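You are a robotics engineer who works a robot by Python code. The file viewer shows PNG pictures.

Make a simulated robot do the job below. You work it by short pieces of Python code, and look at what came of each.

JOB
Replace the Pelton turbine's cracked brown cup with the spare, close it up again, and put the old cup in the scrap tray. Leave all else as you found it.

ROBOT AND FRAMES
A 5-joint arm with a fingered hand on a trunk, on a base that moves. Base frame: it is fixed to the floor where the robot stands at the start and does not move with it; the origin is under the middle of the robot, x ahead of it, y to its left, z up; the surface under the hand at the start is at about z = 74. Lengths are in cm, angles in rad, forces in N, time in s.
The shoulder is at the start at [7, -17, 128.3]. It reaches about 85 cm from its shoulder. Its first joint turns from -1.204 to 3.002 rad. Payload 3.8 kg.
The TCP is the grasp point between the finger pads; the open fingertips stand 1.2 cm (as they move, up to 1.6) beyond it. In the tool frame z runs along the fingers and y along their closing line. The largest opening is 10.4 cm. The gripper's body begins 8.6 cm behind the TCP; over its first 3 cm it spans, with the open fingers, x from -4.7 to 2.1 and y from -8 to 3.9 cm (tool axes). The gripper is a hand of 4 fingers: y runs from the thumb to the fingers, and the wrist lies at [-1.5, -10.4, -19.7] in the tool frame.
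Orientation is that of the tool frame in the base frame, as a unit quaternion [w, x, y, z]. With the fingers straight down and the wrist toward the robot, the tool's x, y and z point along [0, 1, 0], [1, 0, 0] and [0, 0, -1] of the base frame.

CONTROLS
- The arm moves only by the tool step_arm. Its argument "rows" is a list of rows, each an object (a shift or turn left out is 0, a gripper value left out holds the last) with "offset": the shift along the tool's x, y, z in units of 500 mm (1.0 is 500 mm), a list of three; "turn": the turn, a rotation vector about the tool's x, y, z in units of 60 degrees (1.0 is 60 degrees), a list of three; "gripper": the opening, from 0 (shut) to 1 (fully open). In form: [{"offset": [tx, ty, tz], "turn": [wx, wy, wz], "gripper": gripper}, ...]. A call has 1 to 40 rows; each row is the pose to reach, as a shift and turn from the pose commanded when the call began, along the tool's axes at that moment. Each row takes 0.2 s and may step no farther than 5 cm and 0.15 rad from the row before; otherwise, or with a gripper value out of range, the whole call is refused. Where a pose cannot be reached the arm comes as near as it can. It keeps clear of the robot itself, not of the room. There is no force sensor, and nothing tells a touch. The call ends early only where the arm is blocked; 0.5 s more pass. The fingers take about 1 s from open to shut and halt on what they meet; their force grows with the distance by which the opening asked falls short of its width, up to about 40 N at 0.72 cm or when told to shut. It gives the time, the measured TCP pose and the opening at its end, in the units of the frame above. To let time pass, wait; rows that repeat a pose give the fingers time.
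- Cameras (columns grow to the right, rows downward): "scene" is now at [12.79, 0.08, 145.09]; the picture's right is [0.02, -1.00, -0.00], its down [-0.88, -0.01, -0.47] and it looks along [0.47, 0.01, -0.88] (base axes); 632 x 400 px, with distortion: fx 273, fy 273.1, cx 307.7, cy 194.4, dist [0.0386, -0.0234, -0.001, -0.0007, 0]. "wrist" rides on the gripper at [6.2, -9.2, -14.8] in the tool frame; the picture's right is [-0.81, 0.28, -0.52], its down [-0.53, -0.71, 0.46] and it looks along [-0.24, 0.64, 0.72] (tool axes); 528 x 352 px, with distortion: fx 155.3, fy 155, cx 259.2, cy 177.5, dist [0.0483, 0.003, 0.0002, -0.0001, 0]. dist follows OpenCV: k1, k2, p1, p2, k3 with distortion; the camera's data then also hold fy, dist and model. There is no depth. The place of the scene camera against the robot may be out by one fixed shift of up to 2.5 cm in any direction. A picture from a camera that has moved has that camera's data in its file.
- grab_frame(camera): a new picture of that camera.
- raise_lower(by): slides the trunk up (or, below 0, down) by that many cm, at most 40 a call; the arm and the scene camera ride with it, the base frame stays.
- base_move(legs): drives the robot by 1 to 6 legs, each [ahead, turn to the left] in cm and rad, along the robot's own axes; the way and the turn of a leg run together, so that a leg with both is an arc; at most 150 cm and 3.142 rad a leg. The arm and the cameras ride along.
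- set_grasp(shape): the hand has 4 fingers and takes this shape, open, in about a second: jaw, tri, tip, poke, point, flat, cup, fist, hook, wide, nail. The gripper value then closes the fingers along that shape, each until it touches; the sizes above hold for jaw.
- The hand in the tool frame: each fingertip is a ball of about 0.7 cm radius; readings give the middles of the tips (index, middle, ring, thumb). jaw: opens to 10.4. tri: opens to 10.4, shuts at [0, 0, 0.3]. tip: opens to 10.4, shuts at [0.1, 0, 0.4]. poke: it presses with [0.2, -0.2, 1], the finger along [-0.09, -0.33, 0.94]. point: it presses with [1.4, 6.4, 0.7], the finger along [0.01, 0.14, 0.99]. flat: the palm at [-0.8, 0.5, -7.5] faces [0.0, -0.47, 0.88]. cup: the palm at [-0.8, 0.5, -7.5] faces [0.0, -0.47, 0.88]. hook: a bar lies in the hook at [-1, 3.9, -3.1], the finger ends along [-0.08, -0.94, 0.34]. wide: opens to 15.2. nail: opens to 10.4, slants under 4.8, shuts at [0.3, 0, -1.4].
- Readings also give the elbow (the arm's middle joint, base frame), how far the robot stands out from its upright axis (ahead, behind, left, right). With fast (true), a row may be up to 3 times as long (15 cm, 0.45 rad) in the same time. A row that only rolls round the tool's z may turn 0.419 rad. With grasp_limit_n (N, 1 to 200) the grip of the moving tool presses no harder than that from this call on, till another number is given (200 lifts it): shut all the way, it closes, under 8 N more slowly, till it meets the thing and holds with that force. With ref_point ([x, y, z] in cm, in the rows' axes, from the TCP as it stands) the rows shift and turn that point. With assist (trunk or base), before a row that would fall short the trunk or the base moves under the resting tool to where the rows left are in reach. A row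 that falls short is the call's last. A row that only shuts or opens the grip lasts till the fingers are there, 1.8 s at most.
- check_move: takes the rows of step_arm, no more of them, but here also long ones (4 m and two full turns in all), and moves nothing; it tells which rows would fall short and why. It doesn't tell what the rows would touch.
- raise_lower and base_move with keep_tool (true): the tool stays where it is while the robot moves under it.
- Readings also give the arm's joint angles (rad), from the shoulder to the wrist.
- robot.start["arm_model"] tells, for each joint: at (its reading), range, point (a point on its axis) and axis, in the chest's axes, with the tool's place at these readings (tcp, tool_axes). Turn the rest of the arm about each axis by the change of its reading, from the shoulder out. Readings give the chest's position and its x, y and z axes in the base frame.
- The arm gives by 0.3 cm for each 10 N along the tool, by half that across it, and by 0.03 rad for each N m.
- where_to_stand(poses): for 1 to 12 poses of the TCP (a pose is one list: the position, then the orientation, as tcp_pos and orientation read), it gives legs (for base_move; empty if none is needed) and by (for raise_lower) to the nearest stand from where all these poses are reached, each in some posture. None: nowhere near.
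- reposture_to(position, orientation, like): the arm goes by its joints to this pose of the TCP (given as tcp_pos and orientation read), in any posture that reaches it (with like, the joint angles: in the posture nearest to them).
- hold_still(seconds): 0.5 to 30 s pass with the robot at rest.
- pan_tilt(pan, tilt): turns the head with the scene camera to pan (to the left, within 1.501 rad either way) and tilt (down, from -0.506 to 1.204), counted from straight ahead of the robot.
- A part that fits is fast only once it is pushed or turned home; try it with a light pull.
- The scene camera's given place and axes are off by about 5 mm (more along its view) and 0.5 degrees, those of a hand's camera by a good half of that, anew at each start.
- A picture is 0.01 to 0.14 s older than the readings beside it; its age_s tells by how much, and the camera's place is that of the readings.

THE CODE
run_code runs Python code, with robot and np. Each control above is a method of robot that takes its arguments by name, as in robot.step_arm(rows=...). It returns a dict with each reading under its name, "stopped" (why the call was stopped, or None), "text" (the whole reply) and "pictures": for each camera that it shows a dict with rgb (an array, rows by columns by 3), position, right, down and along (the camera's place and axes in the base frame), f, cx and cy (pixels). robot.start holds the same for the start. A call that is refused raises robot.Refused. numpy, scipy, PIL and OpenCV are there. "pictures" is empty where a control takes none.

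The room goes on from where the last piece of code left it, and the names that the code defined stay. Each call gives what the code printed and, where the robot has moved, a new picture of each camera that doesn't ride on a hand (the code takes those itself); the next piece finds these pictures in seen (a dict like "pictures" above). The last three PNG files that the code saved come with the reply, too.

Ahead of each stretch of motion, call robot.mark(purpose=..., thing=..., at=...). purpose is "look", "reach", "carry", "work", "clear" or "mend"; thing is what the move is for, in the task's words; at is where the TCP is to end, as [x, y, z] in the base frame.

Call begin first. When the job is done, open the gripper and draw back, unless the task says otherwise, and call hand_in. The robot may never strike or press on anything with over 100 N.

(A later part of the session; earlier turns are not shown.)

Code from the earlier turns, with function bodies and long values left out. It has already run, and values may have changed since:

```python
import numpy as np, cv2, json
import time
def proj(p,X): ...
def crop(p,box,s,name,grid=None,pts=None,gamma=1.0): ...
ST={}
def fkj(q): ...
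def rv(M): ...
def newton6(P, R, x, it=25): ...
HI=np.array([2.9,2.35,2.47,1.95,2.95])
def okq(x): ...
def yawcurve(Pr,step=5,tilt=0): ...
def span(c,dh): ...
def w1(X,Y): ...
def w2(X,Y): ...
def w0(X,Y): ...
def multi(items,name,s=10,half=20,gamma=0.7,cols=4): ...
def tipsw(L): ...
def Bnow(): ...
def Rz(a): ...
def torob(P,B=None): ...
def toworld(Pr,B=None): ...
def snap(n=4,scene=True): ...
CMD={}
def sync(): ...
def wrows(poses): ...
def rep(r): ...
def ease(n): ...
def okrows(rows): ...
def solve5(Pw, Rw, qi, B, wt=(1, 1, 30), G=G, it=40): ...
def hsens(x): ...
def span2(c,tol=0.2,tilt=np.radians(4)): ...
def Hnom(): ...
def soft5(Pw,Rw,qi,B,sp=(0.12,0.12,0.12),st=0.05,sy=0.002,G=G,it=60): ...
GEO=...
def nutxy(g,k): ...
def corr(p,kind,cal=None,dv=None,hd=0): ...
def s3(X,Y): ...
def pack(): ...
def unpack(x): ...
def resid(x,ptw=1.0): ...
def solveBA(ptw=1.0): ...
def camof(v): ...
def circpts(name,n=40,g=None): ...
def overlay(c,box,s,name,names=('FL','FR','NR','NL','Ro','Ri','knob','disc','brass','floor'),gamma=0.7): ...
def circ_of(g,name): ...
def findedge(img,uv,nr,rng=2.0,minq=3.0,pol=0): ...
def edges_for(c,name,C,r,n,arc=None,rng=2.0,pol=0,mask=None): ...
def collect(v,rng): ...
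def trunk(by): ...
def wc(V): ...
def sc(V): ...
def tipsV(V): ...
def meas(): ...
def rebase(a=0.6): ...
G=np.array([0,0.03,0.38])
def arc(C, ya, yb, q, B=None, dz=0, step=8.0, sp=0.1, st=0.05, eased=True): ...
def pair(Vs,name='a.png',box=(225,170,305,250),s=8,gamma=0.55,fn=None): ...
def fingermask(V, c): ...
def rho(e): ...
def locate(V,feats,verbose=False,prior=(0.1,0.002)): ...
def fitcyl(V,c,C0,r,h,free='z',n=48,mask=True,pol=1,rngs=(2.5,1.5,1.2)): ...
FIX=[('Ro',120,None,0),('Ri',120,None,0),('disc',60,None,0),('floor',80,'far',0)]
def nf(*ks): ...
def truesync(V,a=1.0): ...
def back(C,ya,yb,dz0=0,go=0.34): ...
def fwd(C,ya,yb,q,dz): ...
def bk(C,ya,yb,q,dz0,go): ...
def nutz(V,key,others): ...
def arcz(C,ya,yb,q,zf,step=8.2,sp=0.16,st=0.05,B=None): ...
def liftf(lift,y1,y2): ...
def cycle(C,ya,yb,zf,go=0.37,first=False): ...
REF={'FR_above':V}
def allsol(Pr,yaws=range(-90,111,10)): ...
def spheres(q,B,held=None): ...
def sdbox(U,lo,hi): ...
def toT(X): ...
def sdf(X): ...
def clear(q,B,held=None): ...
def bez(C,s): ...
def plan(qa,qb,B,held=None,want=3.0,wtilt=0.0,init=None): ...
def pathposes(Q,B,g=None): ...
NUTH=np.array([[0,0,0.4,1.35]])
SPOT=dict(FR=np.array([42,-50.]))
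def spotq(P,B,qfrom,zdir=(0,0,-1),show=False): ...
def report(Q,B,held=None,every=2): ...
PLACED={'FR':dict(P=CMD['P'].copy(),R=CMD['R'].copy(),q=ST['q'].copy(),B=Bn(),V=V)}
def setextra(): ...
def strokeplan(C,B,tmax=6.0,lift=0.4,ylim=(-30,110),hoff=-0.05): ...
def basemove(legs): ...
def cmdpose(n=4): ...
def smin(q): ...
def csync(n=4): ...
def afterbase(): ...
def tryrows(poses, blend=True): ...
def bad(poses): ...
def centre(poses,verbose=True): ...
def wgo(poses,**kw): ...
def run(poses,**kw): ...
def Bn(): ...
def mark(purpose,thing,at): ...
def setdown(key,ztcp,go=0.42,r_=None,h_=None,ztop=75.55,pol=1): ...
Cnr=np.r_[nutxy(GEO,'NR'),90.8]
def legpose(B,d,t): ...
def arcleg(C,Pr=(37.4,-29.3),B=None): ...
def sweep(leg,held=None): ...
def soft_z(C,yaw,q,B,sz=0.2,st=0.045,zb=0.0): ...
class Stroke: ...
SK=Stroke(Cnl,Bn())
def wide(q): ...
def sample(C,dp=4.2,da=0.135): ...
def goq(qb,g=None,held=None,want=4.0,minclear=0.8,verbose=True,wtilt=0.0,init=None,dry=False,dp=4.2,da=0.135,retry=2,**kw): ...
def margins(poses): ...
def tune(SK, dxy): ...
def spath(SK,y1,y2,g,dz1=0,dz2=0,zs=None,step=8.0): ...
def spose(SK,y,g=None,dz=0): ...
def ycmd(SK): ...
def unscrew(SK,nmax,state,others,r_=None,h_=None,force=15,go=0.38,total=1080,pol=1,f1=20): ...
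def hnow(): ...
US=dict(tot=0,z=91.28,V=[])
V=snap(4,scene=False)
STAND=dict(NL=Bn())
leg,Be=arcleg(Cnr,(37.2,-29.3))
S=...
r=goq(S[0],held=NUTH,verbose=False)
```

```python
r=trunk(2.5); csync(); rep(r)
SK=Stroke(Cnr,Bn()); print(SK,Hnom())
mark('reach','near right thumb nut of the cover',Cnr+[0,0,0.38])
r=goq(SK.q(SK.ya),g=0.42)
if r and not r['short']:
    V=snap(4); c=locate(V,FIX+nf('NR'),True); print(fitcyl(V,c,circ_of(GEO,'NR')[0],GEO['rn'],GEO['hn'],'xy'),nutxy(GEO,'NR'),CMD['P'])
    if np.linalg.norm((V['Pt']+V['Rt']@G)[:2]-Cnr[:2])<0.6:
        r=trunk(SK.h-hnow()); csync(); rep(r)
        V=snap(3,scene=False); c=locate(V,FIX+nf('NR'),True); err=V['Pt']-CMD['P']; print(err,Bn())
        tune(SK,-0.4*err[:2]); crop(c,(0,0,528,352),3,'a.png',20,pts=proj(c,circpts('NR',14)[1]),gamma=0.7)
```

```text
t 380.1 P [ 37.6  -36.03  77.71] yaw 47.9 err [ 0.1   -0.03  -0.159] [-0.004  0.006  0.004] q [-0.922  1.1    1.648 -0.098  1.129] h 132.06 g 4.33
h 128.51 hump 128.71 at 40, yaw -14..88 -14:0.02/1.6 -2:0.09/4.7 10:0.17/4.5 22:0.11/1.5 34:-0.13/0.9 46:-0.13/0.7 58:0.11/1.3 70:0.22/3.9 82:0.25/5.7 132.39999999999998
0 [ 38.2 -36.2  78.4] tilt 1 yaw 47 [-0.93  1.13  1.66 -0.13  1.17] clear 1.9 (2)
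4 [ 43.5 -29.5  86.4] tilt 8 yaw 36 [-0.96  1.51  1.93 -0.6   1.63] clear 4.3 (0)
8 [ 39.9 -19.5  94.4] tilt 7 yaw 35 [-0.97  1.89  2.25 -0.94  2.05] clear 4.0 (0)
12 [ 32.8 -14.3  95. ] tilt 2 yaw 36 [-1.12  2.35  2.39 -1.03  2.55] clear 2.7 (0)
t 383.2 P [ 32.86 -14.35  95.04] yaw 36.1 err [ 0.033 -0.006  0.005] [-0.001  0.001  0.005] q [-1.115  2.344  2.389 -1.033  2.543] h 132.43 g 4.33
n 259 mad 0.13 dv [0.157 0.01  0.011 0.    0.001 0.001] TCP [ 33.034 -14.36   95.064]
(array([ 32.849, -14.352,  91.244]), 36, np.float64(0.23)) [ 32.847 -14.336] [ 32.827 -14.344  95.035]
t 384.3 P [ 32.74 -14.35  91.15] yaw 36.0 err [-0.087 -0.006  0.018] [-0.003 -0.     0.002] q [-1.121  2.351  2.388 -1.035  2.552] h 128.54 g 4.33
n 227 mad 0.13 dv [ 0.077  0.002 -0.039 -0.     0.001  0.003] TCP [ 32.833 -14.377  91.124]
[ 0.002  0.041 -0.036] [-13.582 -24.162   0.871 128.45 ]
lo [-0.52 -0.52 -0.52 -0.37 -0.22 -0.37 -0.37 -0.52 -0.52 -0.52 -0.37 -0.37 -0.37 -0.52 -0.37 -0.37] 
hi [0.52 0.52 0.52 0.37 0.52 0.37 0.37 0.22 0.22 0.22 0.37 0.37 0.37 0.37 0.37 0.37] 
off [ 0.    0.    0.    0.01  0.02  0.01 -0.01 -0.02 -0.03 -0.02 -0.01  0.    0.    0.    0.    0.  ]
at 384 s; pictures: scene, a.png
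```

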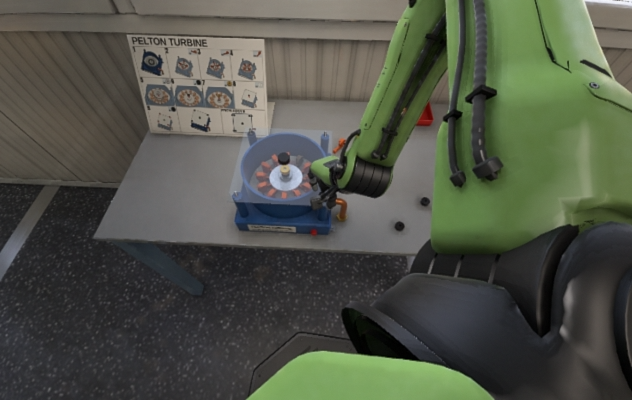

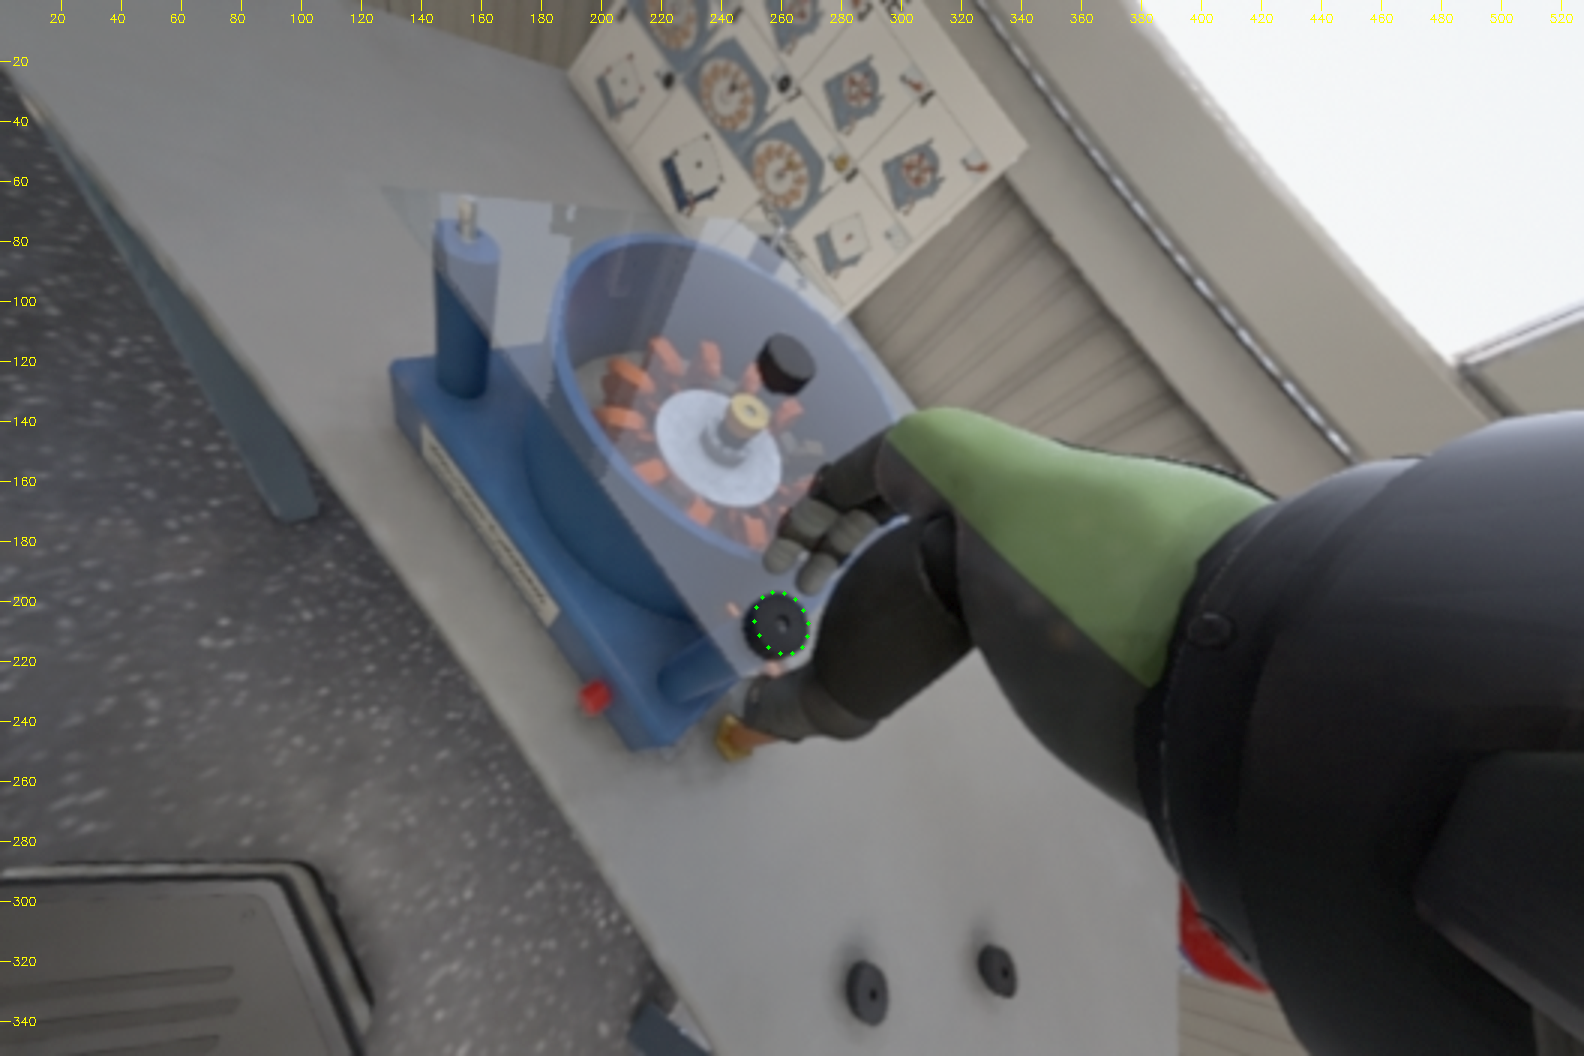

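```python
HI[1]=2.4
SK2=Stroke(Cnr,Bn(),tmax=6.8,h=SK.h,ylim=(SK.ya,98)); print(SK2)
if SK2.yb>=96: SK=SK2; tune(SK,np.array([0,-0.02]))
mark('work','near right thumb nut: unscrew',Cnr+[0,0,0.38])
US=dict(tot=0,z=91.28,V=[]); t0=time.time()
print(unscrew(SK,5,US,()),time.time()-t0)
if US['V']: pair(US['V'][-4:],box=(240,190,276,226),s=10)
```

```text
h 128.51 hump 128.71 at 40, yaw -14..98 -14:0.02/1.6 -2:0.09/4.7 10:0.17/4.5 22:0.11/1.5 34:-0.13/0.8 46:-0.13/0.7 58:0.11/1.3 70:0.22/3.9 82:0.25/5.8 94:0.21/6.5
lo [-0.52 -0.52 -0.52 -0.37 -0.22 -0.37 -0.37 -0.52 -0.52 -0.52 -0.37 -0.37 -0.37 -0.52 -0.37 -0.52 -0.37] 
hi [0.52 0.52 0.52 0.37 0.52 0.37 0.37 0.22 0.22 0.22 0.37 0.37 0.37 0.37 0.37 0.37 0.52] 
off [ 0.    0.    0.    0.01  0.02  0.01 -0.01 -0.02 -0.03 -0.02 -0.01  0.    0.    0.    0.    0.    0.  ]
 112 t390 err [ 0.08 -0.04 -0.14] eyaw -0.003 nut z 90.82 n9 g 1.64 tips [ 1.    1.41 -0.89  1.37  0.14 -1.7 ] h 128.42
 224 t399 err [-0.09 -0.05 -0.05] eyaw -0.003 nut z 90.72 n10 g 1.7 tips [ 0.94  1.4  -0.94  1.4   0.02 -1.81] h 128.41
 336 t408 err [-0.04  0.    0.02] eyaw -0.003 nut z 90.76 n9 g 1.55 tips [ 0.86  1.44 -0.9   1.47  0.02 -1.81] h 128.39
 448 t417 err [-0.04 -0.02 -0.14] eyaw -0.001 nut z 90.76 n10 g 1.64 tips [ 0.86  1.36 -0.91  1.33 -0.06 -1.73] h 128.35
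 560 t427 err [-0.15 -0.12 -0.11] eyaw -0.005 nut z 90.78 n9 g 1.59 tips [ 0.86  1.36 -0.91  1.33  0.04 -1.82] h 128.43
more 56.12377667427063
at 427 s; pictures: scene, a.png
```

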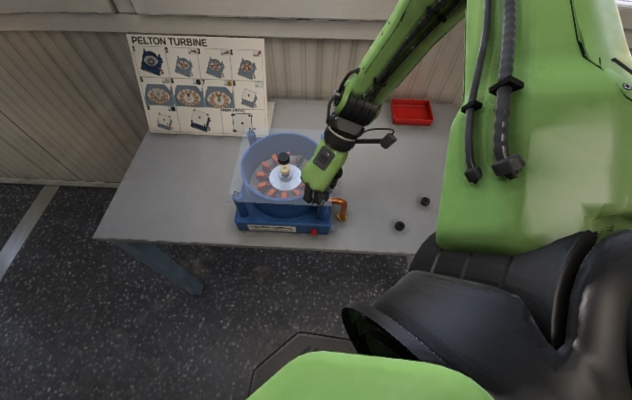

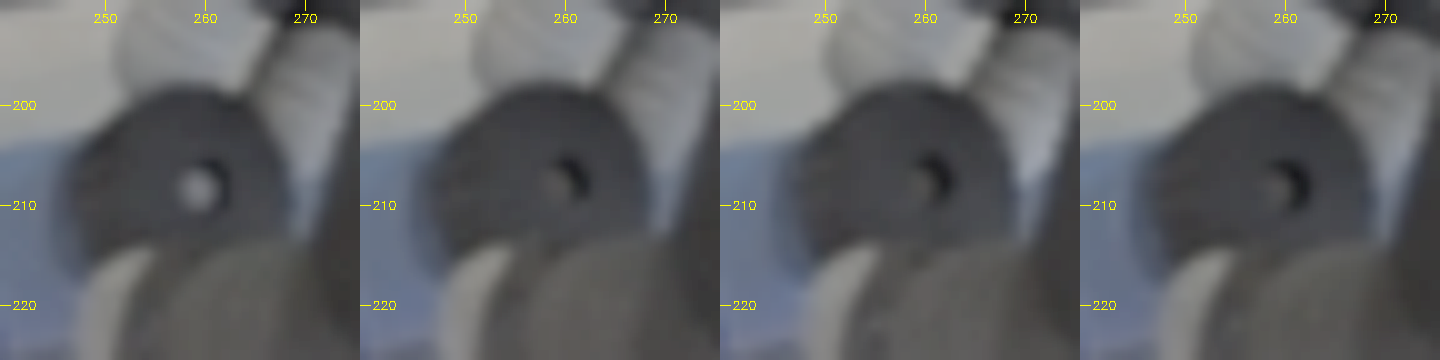

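```python
US['z']=91.5
print(unscrew(SK,5,US,()))
pair(US['V'][-4:],box=(240,190,276,226),s=10)
```

```text
672 t436 err [-0.12 -0.11 -0.15] eyaw -0.002 nut z 90.78 n8 g 1.75 tips [ 0.86  1.36 -0.91  1.33  0.13 -1.82] h 128.34
 784 t445 err [-0.14 -0.09 -0.12] eyaw -0.003 nut z 90.81 n9 g 1.65 tips [ 1.01  1.27 -0.91  1.33 -0.07 -1.72] h 128.42
 896 t454 err [-0.1  -0.14 -0.14] eyaw 0.004 nut z 90.72 n8 g 1.82 tips [ 0.94  1.46 -0.9   1.48  0.15 -1.81] h 128.43
1008 t464 err [-0.05 -0.03 -0.17] eyaw -0.001 nut z 90.73 n9 g 1.81 tips [ 0.92  1.58 -0.9   1.48  0.03 -1.72] h 128.44
1120 t473 err [-0.07  0.12 -0.36] eyaw -0.003 nut z 90.67 n10 g 1.42 tips [ 1.08  1.32 -0.92  1.45 -0.01 -1.77] h 128.52
check
at 473 s; pictures: scene, a.png
```

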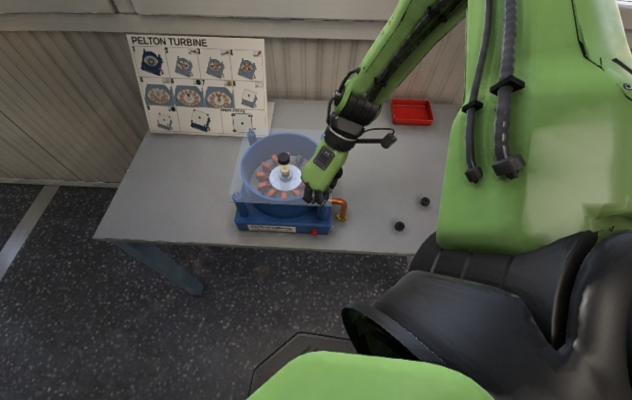

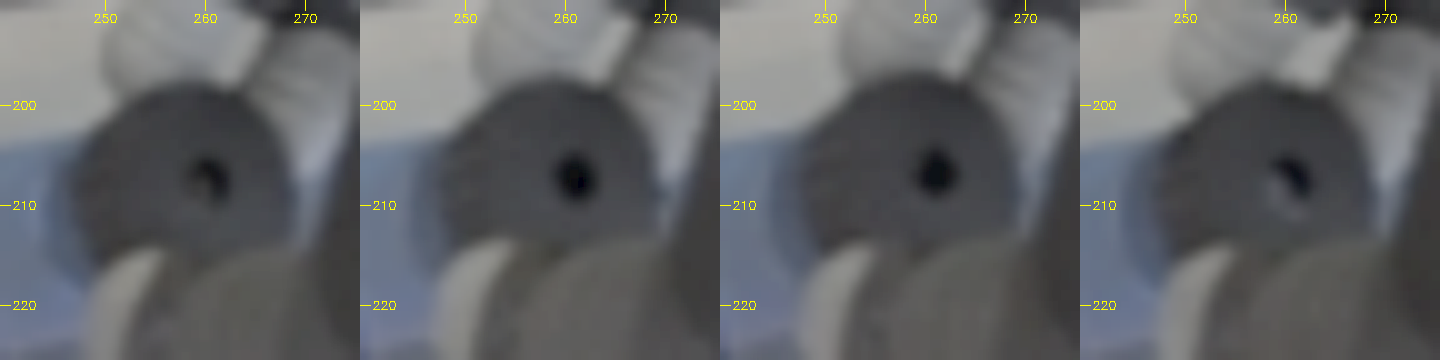

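```python
US['z']=91.9
print(unscrew(SK,1,US,()))
pair(US['V'][-4:],box=(240,190,276,226),s=10)
```

```text
1232 t482 err [-0.09  0.15 -0.29] eyaw 0.004 nut z 92.09 n8 g 1.72 tips [ 0.92  1.35 -0.92  1.45 -0.01 -1.77] h 128.47
check
at 482 s; pictures: scene, a.png
```

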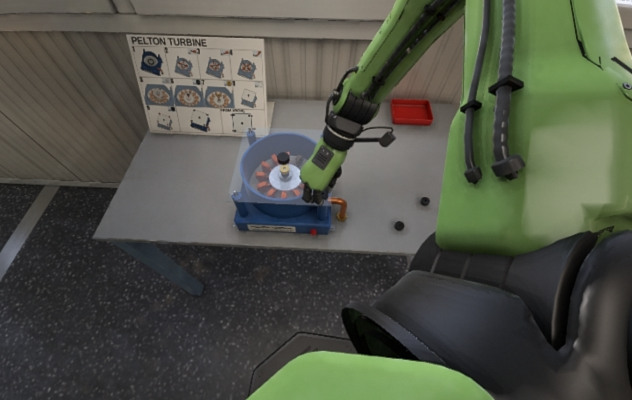

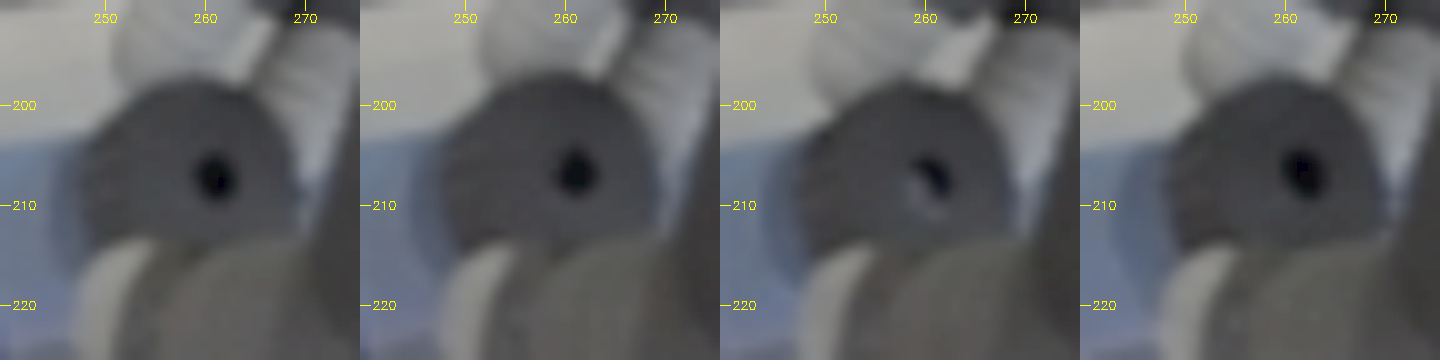

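```python
mark('carry','near right thumb nut, to the table',np.r_[SPOT['NR'],75.3])
r=trunk(3.1); csync(); rep(r)
V=snap(4,scene=False); REF['NR_above']=V; crop(wc(V),(215,180,295,250),10,'b.png',10,gamma=0.6)
S=spotq(np.r_[SPOT['NR'],75.3+2.2],Bn(),ST['q'],show=True)
r=goq(S[0],held=NUTH,dry=True)
```

```text
t 482.8 P [ 32.82 -14.2   94.61] yaw 147.9 err [-0.012  0.162 -0.196] [-0.     0.002  0.002] q [-1.019  2.33   1.892  0.466  0.766] h 131.58 g 1.72
  sol [-1.004  1.169  1.36   0.373  0.964] yaw(robot) 14
  sol [-0.897  1.02   1.799 -0.963  2.058] yaw(robot) -72
0 [ 33.2 -14.2  94.9] tilt 5 yaw 146 [-1.01  2.31  1.88  0.49  0.77] clear 1.8 (14)
4 [ 38.9 -18.4  95.7] tilt 7 yaw 126 [-0.94  1.96  1.65  0.74  0.88] clear 4.7 (0)
8 [ 41.7 -29.4  88.8] tilt 9 yaw 99 [-0.99  1.6   1.45  0.73  0.94] clear 3.9 (1)
12 [ 40.1 -40.5  80.9] tilt 2 yaw 76 [-1.03  1.32  1.36  0.52  0.96] clear 4.4 (0)
15 [ 38.5 -43.5  77.5] tilt 0 yaw 64 [-1.    1.17  1.36  0.37  0.96] clear 1.7 (14)
NOT RUN 1.699999999999997 16
at 483 s; pictures: scene, b.png
```

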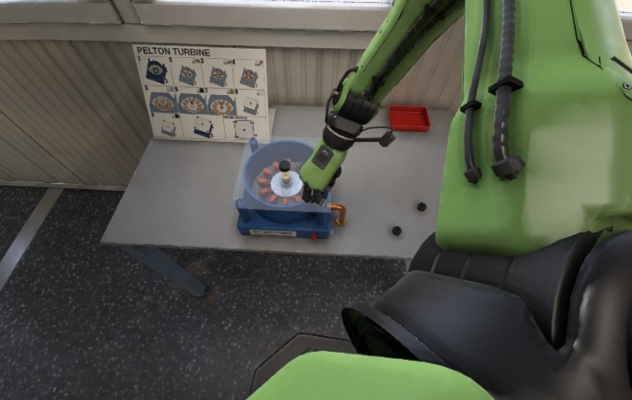

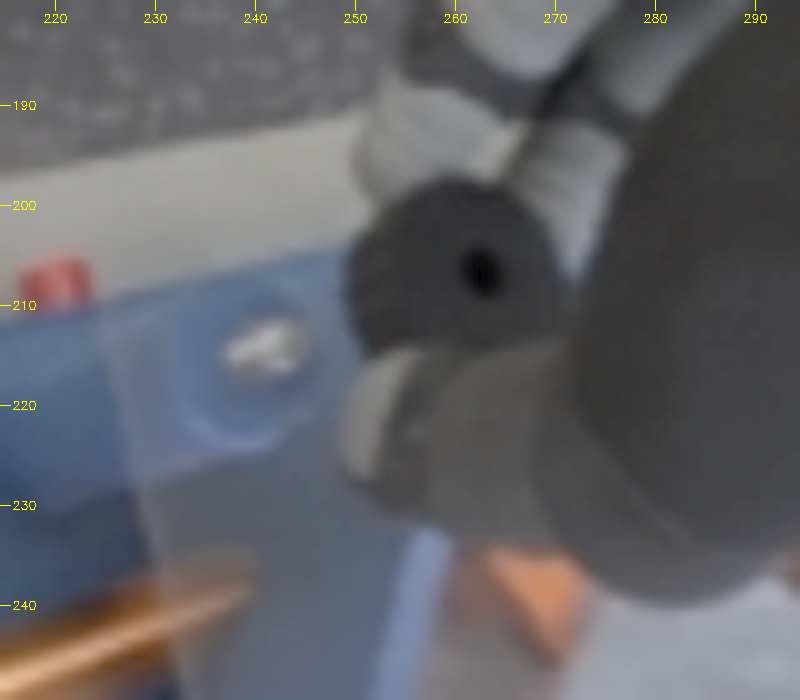

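```python
r=goq(S[0],held=NUTH,verbose=False)
if r and not r['short']: setdown('NR',75.28)
```

```text
t 487.0 P [ 38.52 -43.54  77.41] yaw 64.5 err [ 0.02 -0.04 -0.09] [-0.003  0.007  0.006] q [-1.011  1.178  1.363  0.374  0.972] h 131.32 g 1.65
t 488.0 P [ 38.55 -43.42  75.43] yaw 64.5 err [0.05  0.08  0.101] [-0.002  0.     0.006] q [-1.007  1.175  1.365  0.37   0.969] h 129.40 g 1.65
t 489.8 P [ 38.55 -43.44  75.41] yaw 64.5 err [0.05  0.06  0.081] [-0.002  0.     0.006] q [-1.007  1.175  1.365  0.368  0.969] h 129.40 g 4.28
(array([ 38.797, -43.459,  75.55 ]), 26, np.float64(0.32))
at 490 s; pictures: scene, a.png
```

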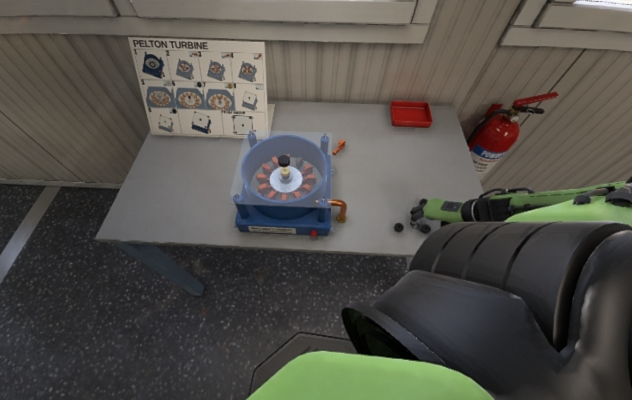

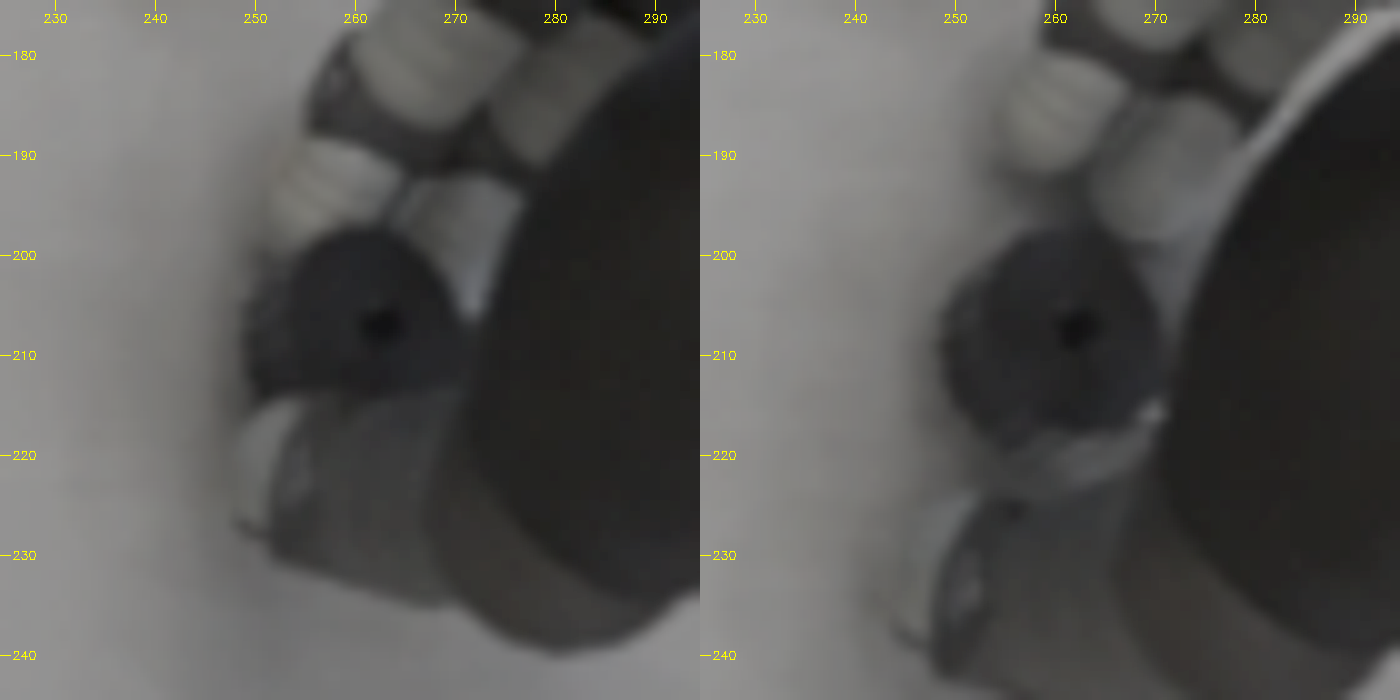

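```python
r=trunk(3.4); rep(r); V=snap(3,scene=False); f=fitcyl(V,wc(V),PLACED['NR']['C'],GEO['rn'],GEO['hn'],'xy'); print(f); PLACED['NR']['C']=f[0]; setextra()
CC=np.array([GEO['cx'],GEO['cy']]); Ck=np.r_[CC,91.2]
leg,Be=arcleg(Ck,(37.3,-29.3)); print(leg,Be,np.degrees(Be[2]),sweep(leg))
mark('reach',"the cover's knob",Ck+[0,0,0.38])
if sweep(leg)>1:
    basemove([leg]); print(torob(Ck,Bn())); STAND['C']=Bn()
    cv=dict(yawcurve(torob(Ck+[0,0,0.38],Bn()))); print({y:round(cv[y][5],2) for y in range(10,80,5)},Hnom())
    r=goq(cv[55][:5],g=0.5)
    if r and not r['short']:
        V=snap(6); c=locate(V,FIX+[('knob',24,'far',1),('knob_b',24,'near',1)],True); print(CMD['P'])
        crop(c,(0,0,528,352),3,'a.png',20,pts=proj(c,circpts('knob',14)[1]),gamma=0.7)
```

```text
t 490.9 P [ 38.52 -43.43  78.54] yaw 64.5 err [ 0.02   0.07  -0.189] [-0.002  0.002  0.006] q [-1.009  1.173  1.365  0.37   0.967] h 132.63 g 4.28
(array([ 38.814, -43.472,  75.55 ]), 34, np.float64(0.25))
[14.038148725948663, 0.029370442607351686] [ -4.696 -13.295   0.9   132.75 ] 51.57059255021393 1.4465910040983039
base [ -4.94  -13.66    0.898 132.62 ] 51.479780137965164
[ 37.708 -29.171  91.2  ]
{10: np.float64(127.49), 15: np.float64(127.89), 20: np.float64(128.25), 25: np.float64(128.54), 30: np.float64(128.75), 35: np.float64(128.86), 40: np.float64(128.89), 45: np.float64(128.83), 50: np.float64(128.7), 55: np.float64(128.51), 60: np.float64(128.26), 65: np.float64(127.96), 70: np.float64(127.64), 75: np.float64(127.3)} 132.7
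0 [ 47.9 -31.2  79.2] tilt 1 yaw 67 [-1.01  1.19  1.35  0.41  0.98] clear 3.8 (2)
4 [ 50.6 -24.7  88.8] tilt 18 yaw 84 [-0.98  1.42  1.22  0.95  1.09] clear 7.1 (3)
8 [ 48.5 -11.6  96.6] tilt 21 yaw 102 [-0.9   1.71  1.47  0.94  1.18] clear 4.9 (2)
12 [42.2 -2.7 96.1] tilt 4 yaw 107 [-0.9   1.96  1.96  0.25  1.21] clear 2.9 (1)
14 [41.4 -2.3 95.7] tilt 0 yaw 106 [-0.9   1.99  2.04  0.1   1.21] clear 2.5 (2)
t 495.6 P [41.6  -2.46 95.48] yaw 106.4 err [ 0.159 -0.174  0.057] [ 0.002  0.    -0.001] q [-0.911  1.983  2.04   0.101  1.199] h 132.82 g 5.03
n 256 mad 0.1 dv [ 0.025  0.029 -0.056 -0.     0.001  0.   ] TCP [41.639 -2.424 95.432]
[41.441 -2.286 95.423]
at 496 s; pictures: scene, a.png
```

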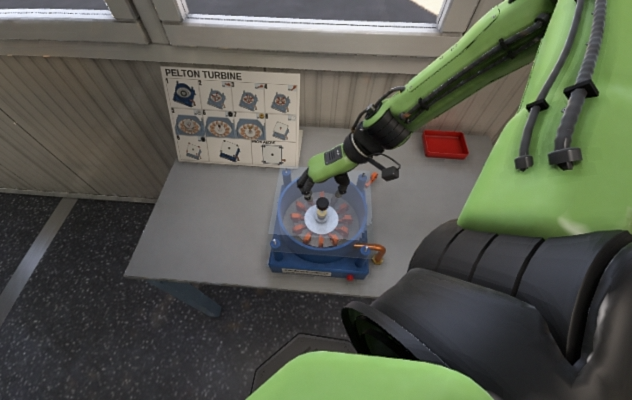

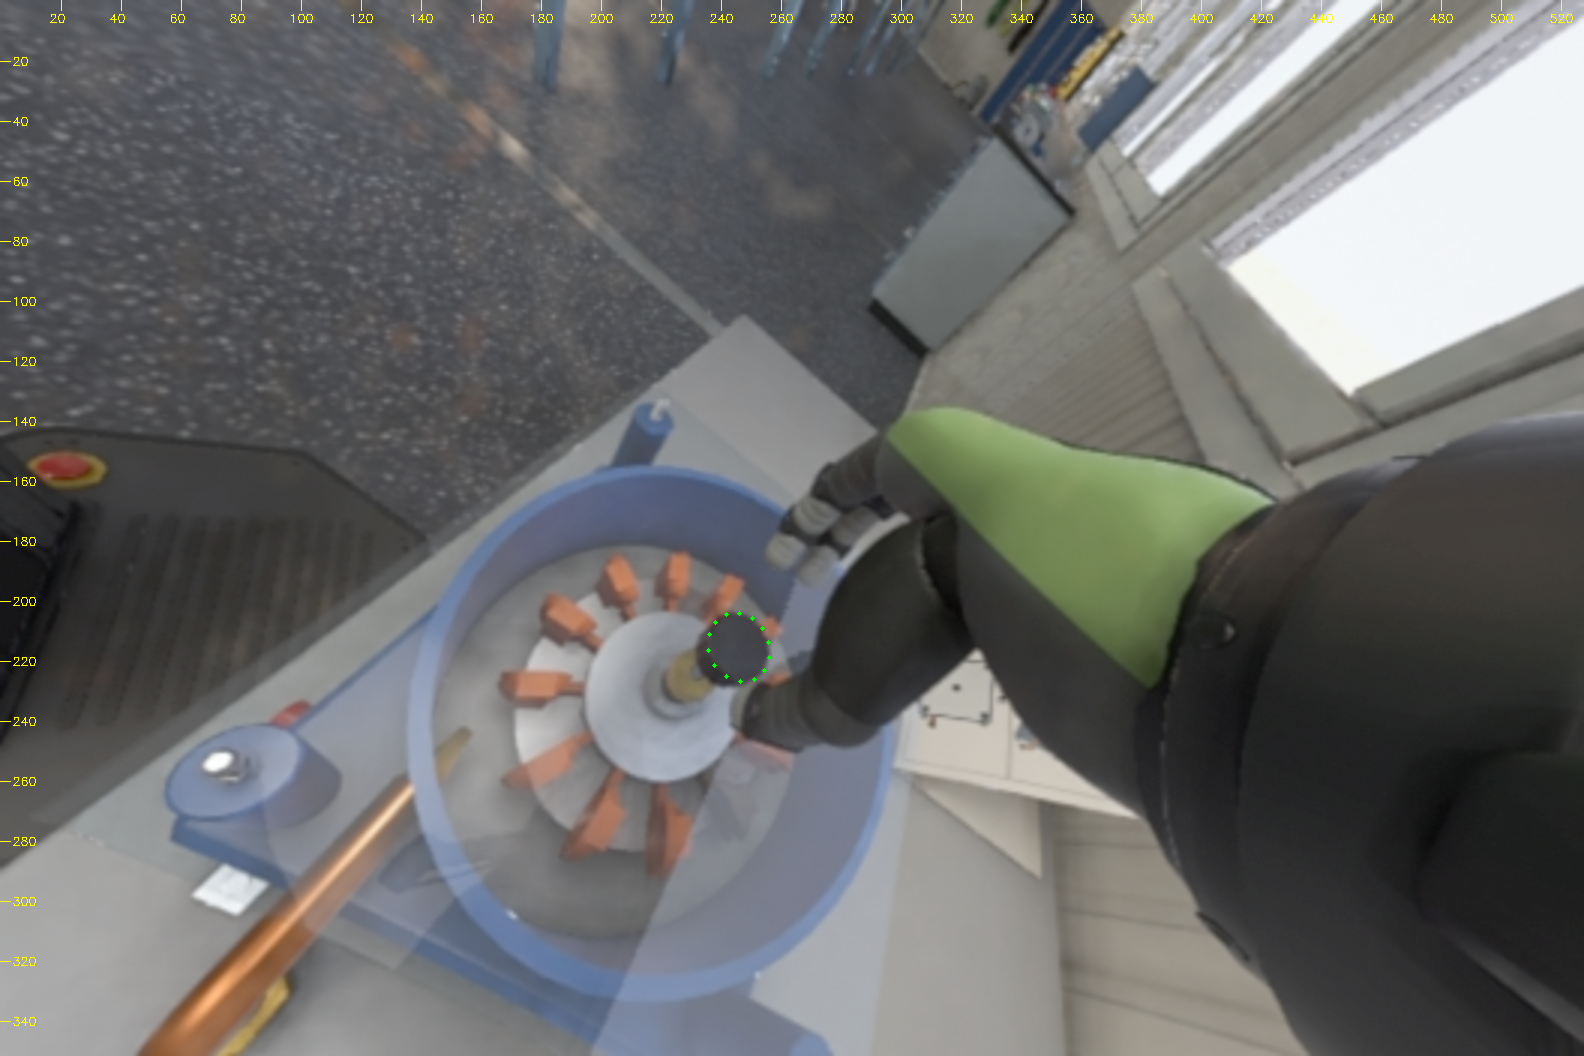

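```python
KN=[('knob',24,'far',1),('knob_b',24,'near',1)]
r=trunk(91.58-V['Pt'][2]); csync(); rep(r)
V=snap(4,scene=False); c=locate(V,FIX+KN,True); e=V['Pt']+V['Rt']@G-Ck; print(e,CMD['P'])
P1=CMD['P']-0.8*np.r_[e[:2],0]
r=run([(P1,CMD['R']),(P1,CMD['R'],0.0)],grasp_limit_n=20); rep(r); print(ST['tips'])
Vg=snap(12); c=locate(Vg,FIX,True); REF['cover_grip']=Vg
crop(c,(20,120,320,352),5,'a.png',20,gamma=0.8)
```

```text
t 496.7 P [41.53 -2.36 91.76] yaw 106.6 err [ 0.089 -0.074  0.189] [0.002 0.002 0.001] q [-0.909  1.983  2.039  0.103  1.201] h 128.93 g 5.03
n 218 mad 0.1 dv [ 0.025  0.005 -0.063 -0.001  0.001  0.   ] TCP [41.574 -2.337 91.714]
[ 0.124 -0.021  0.134] [41.538 -2.366 91.58 ]
t 498.7 P [41.39 -2.43 91.66] yaw 106.4 err [-0.049 -0.081  0.08 ] [ 0.001  0.002 -0.001] q [-0.909  1.981  2.042  0.099  1.199] h 128.93 g 2.38
[[ 0.88  1.79  0.35]
 [-0.88  1.86  0.33]
 [-2.51 -0.77 -6.08]
 [ 0.06 -1.96  0.34]]
n 210 mad 0.11 dv [-0.006 -0.025  0.032 -0.     0.002  0.   ] TCP [41.415 -2.451 91.702]
at 499 s; pictures: scene, a.png
```

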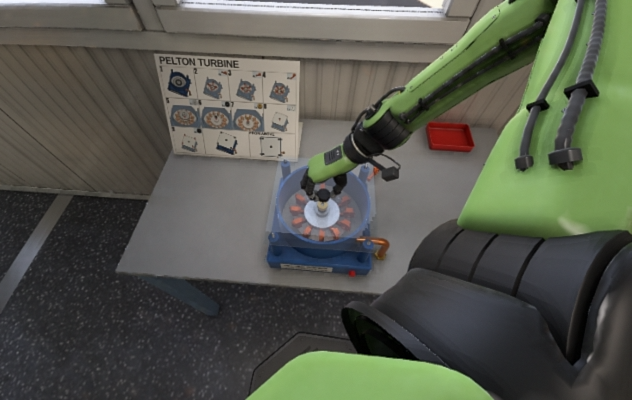

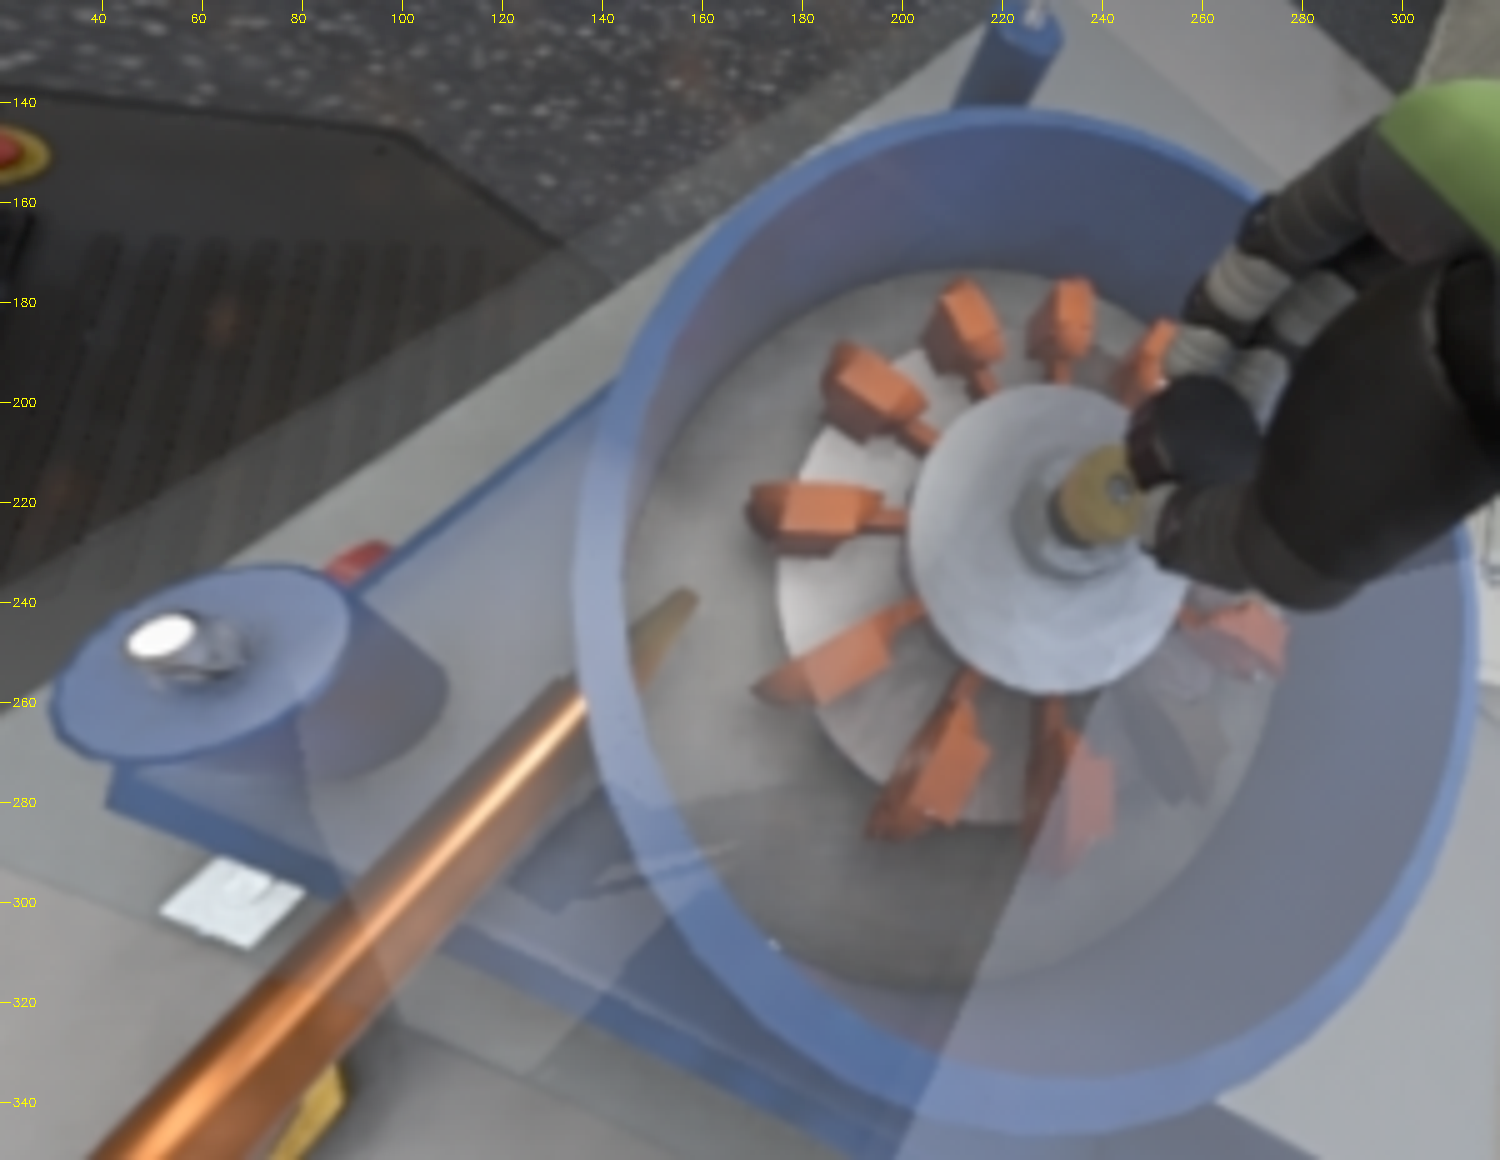

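```python
CSPOT=np.array([37.8,28.5])
mark('carry','the clear cover, to the table left of the turbine',np.r_[CSPOT,76.4])
r=trunk(3.8); rep(r); print(ST['tips'])
V=snap(12); c=locate(V,FIX,True); REF['cover_above']=V
def enh(p,name,box,s):
    q=dict(p); a=p['rgb'].astype(float); b=cv2.GaussianBlur(a,(0,0),6); q['rgb']=np.clip(110+4*(a-b)+0.2*(b-110),0,255).astype(np.uint8); crop(q,box,s,name,20)
crop(c,(0,100,320,352),5,'a.png',20,gamma=0.8); crop(sc(V),(250,130,410,290),7,'b.png',20,gamma=0.8)
```

```text
t 499.8 P [41.5  -2.32 95.4 ] yaw 106.4 err [0.061 0.029 0.02 ] [ 0.001  0.002 -0.001] q [-0.911  1.981  2.042  0.099  1.199] h 132.62 g 2.27
[[ 0.88  1.86  0.34]
 [-0.96  1.94  0.45]
 [-2.5  -0.52 -6.63]
 [ 0.06 -1.96  0.34]]
n 240 mad 0.08 dv [ 0.051  0.004 -0.098 -0.001  0.001  0.   ] TCP [41.569 -2.305 95.315]
at 500 s; pictures: scene, a.png, b.png
```

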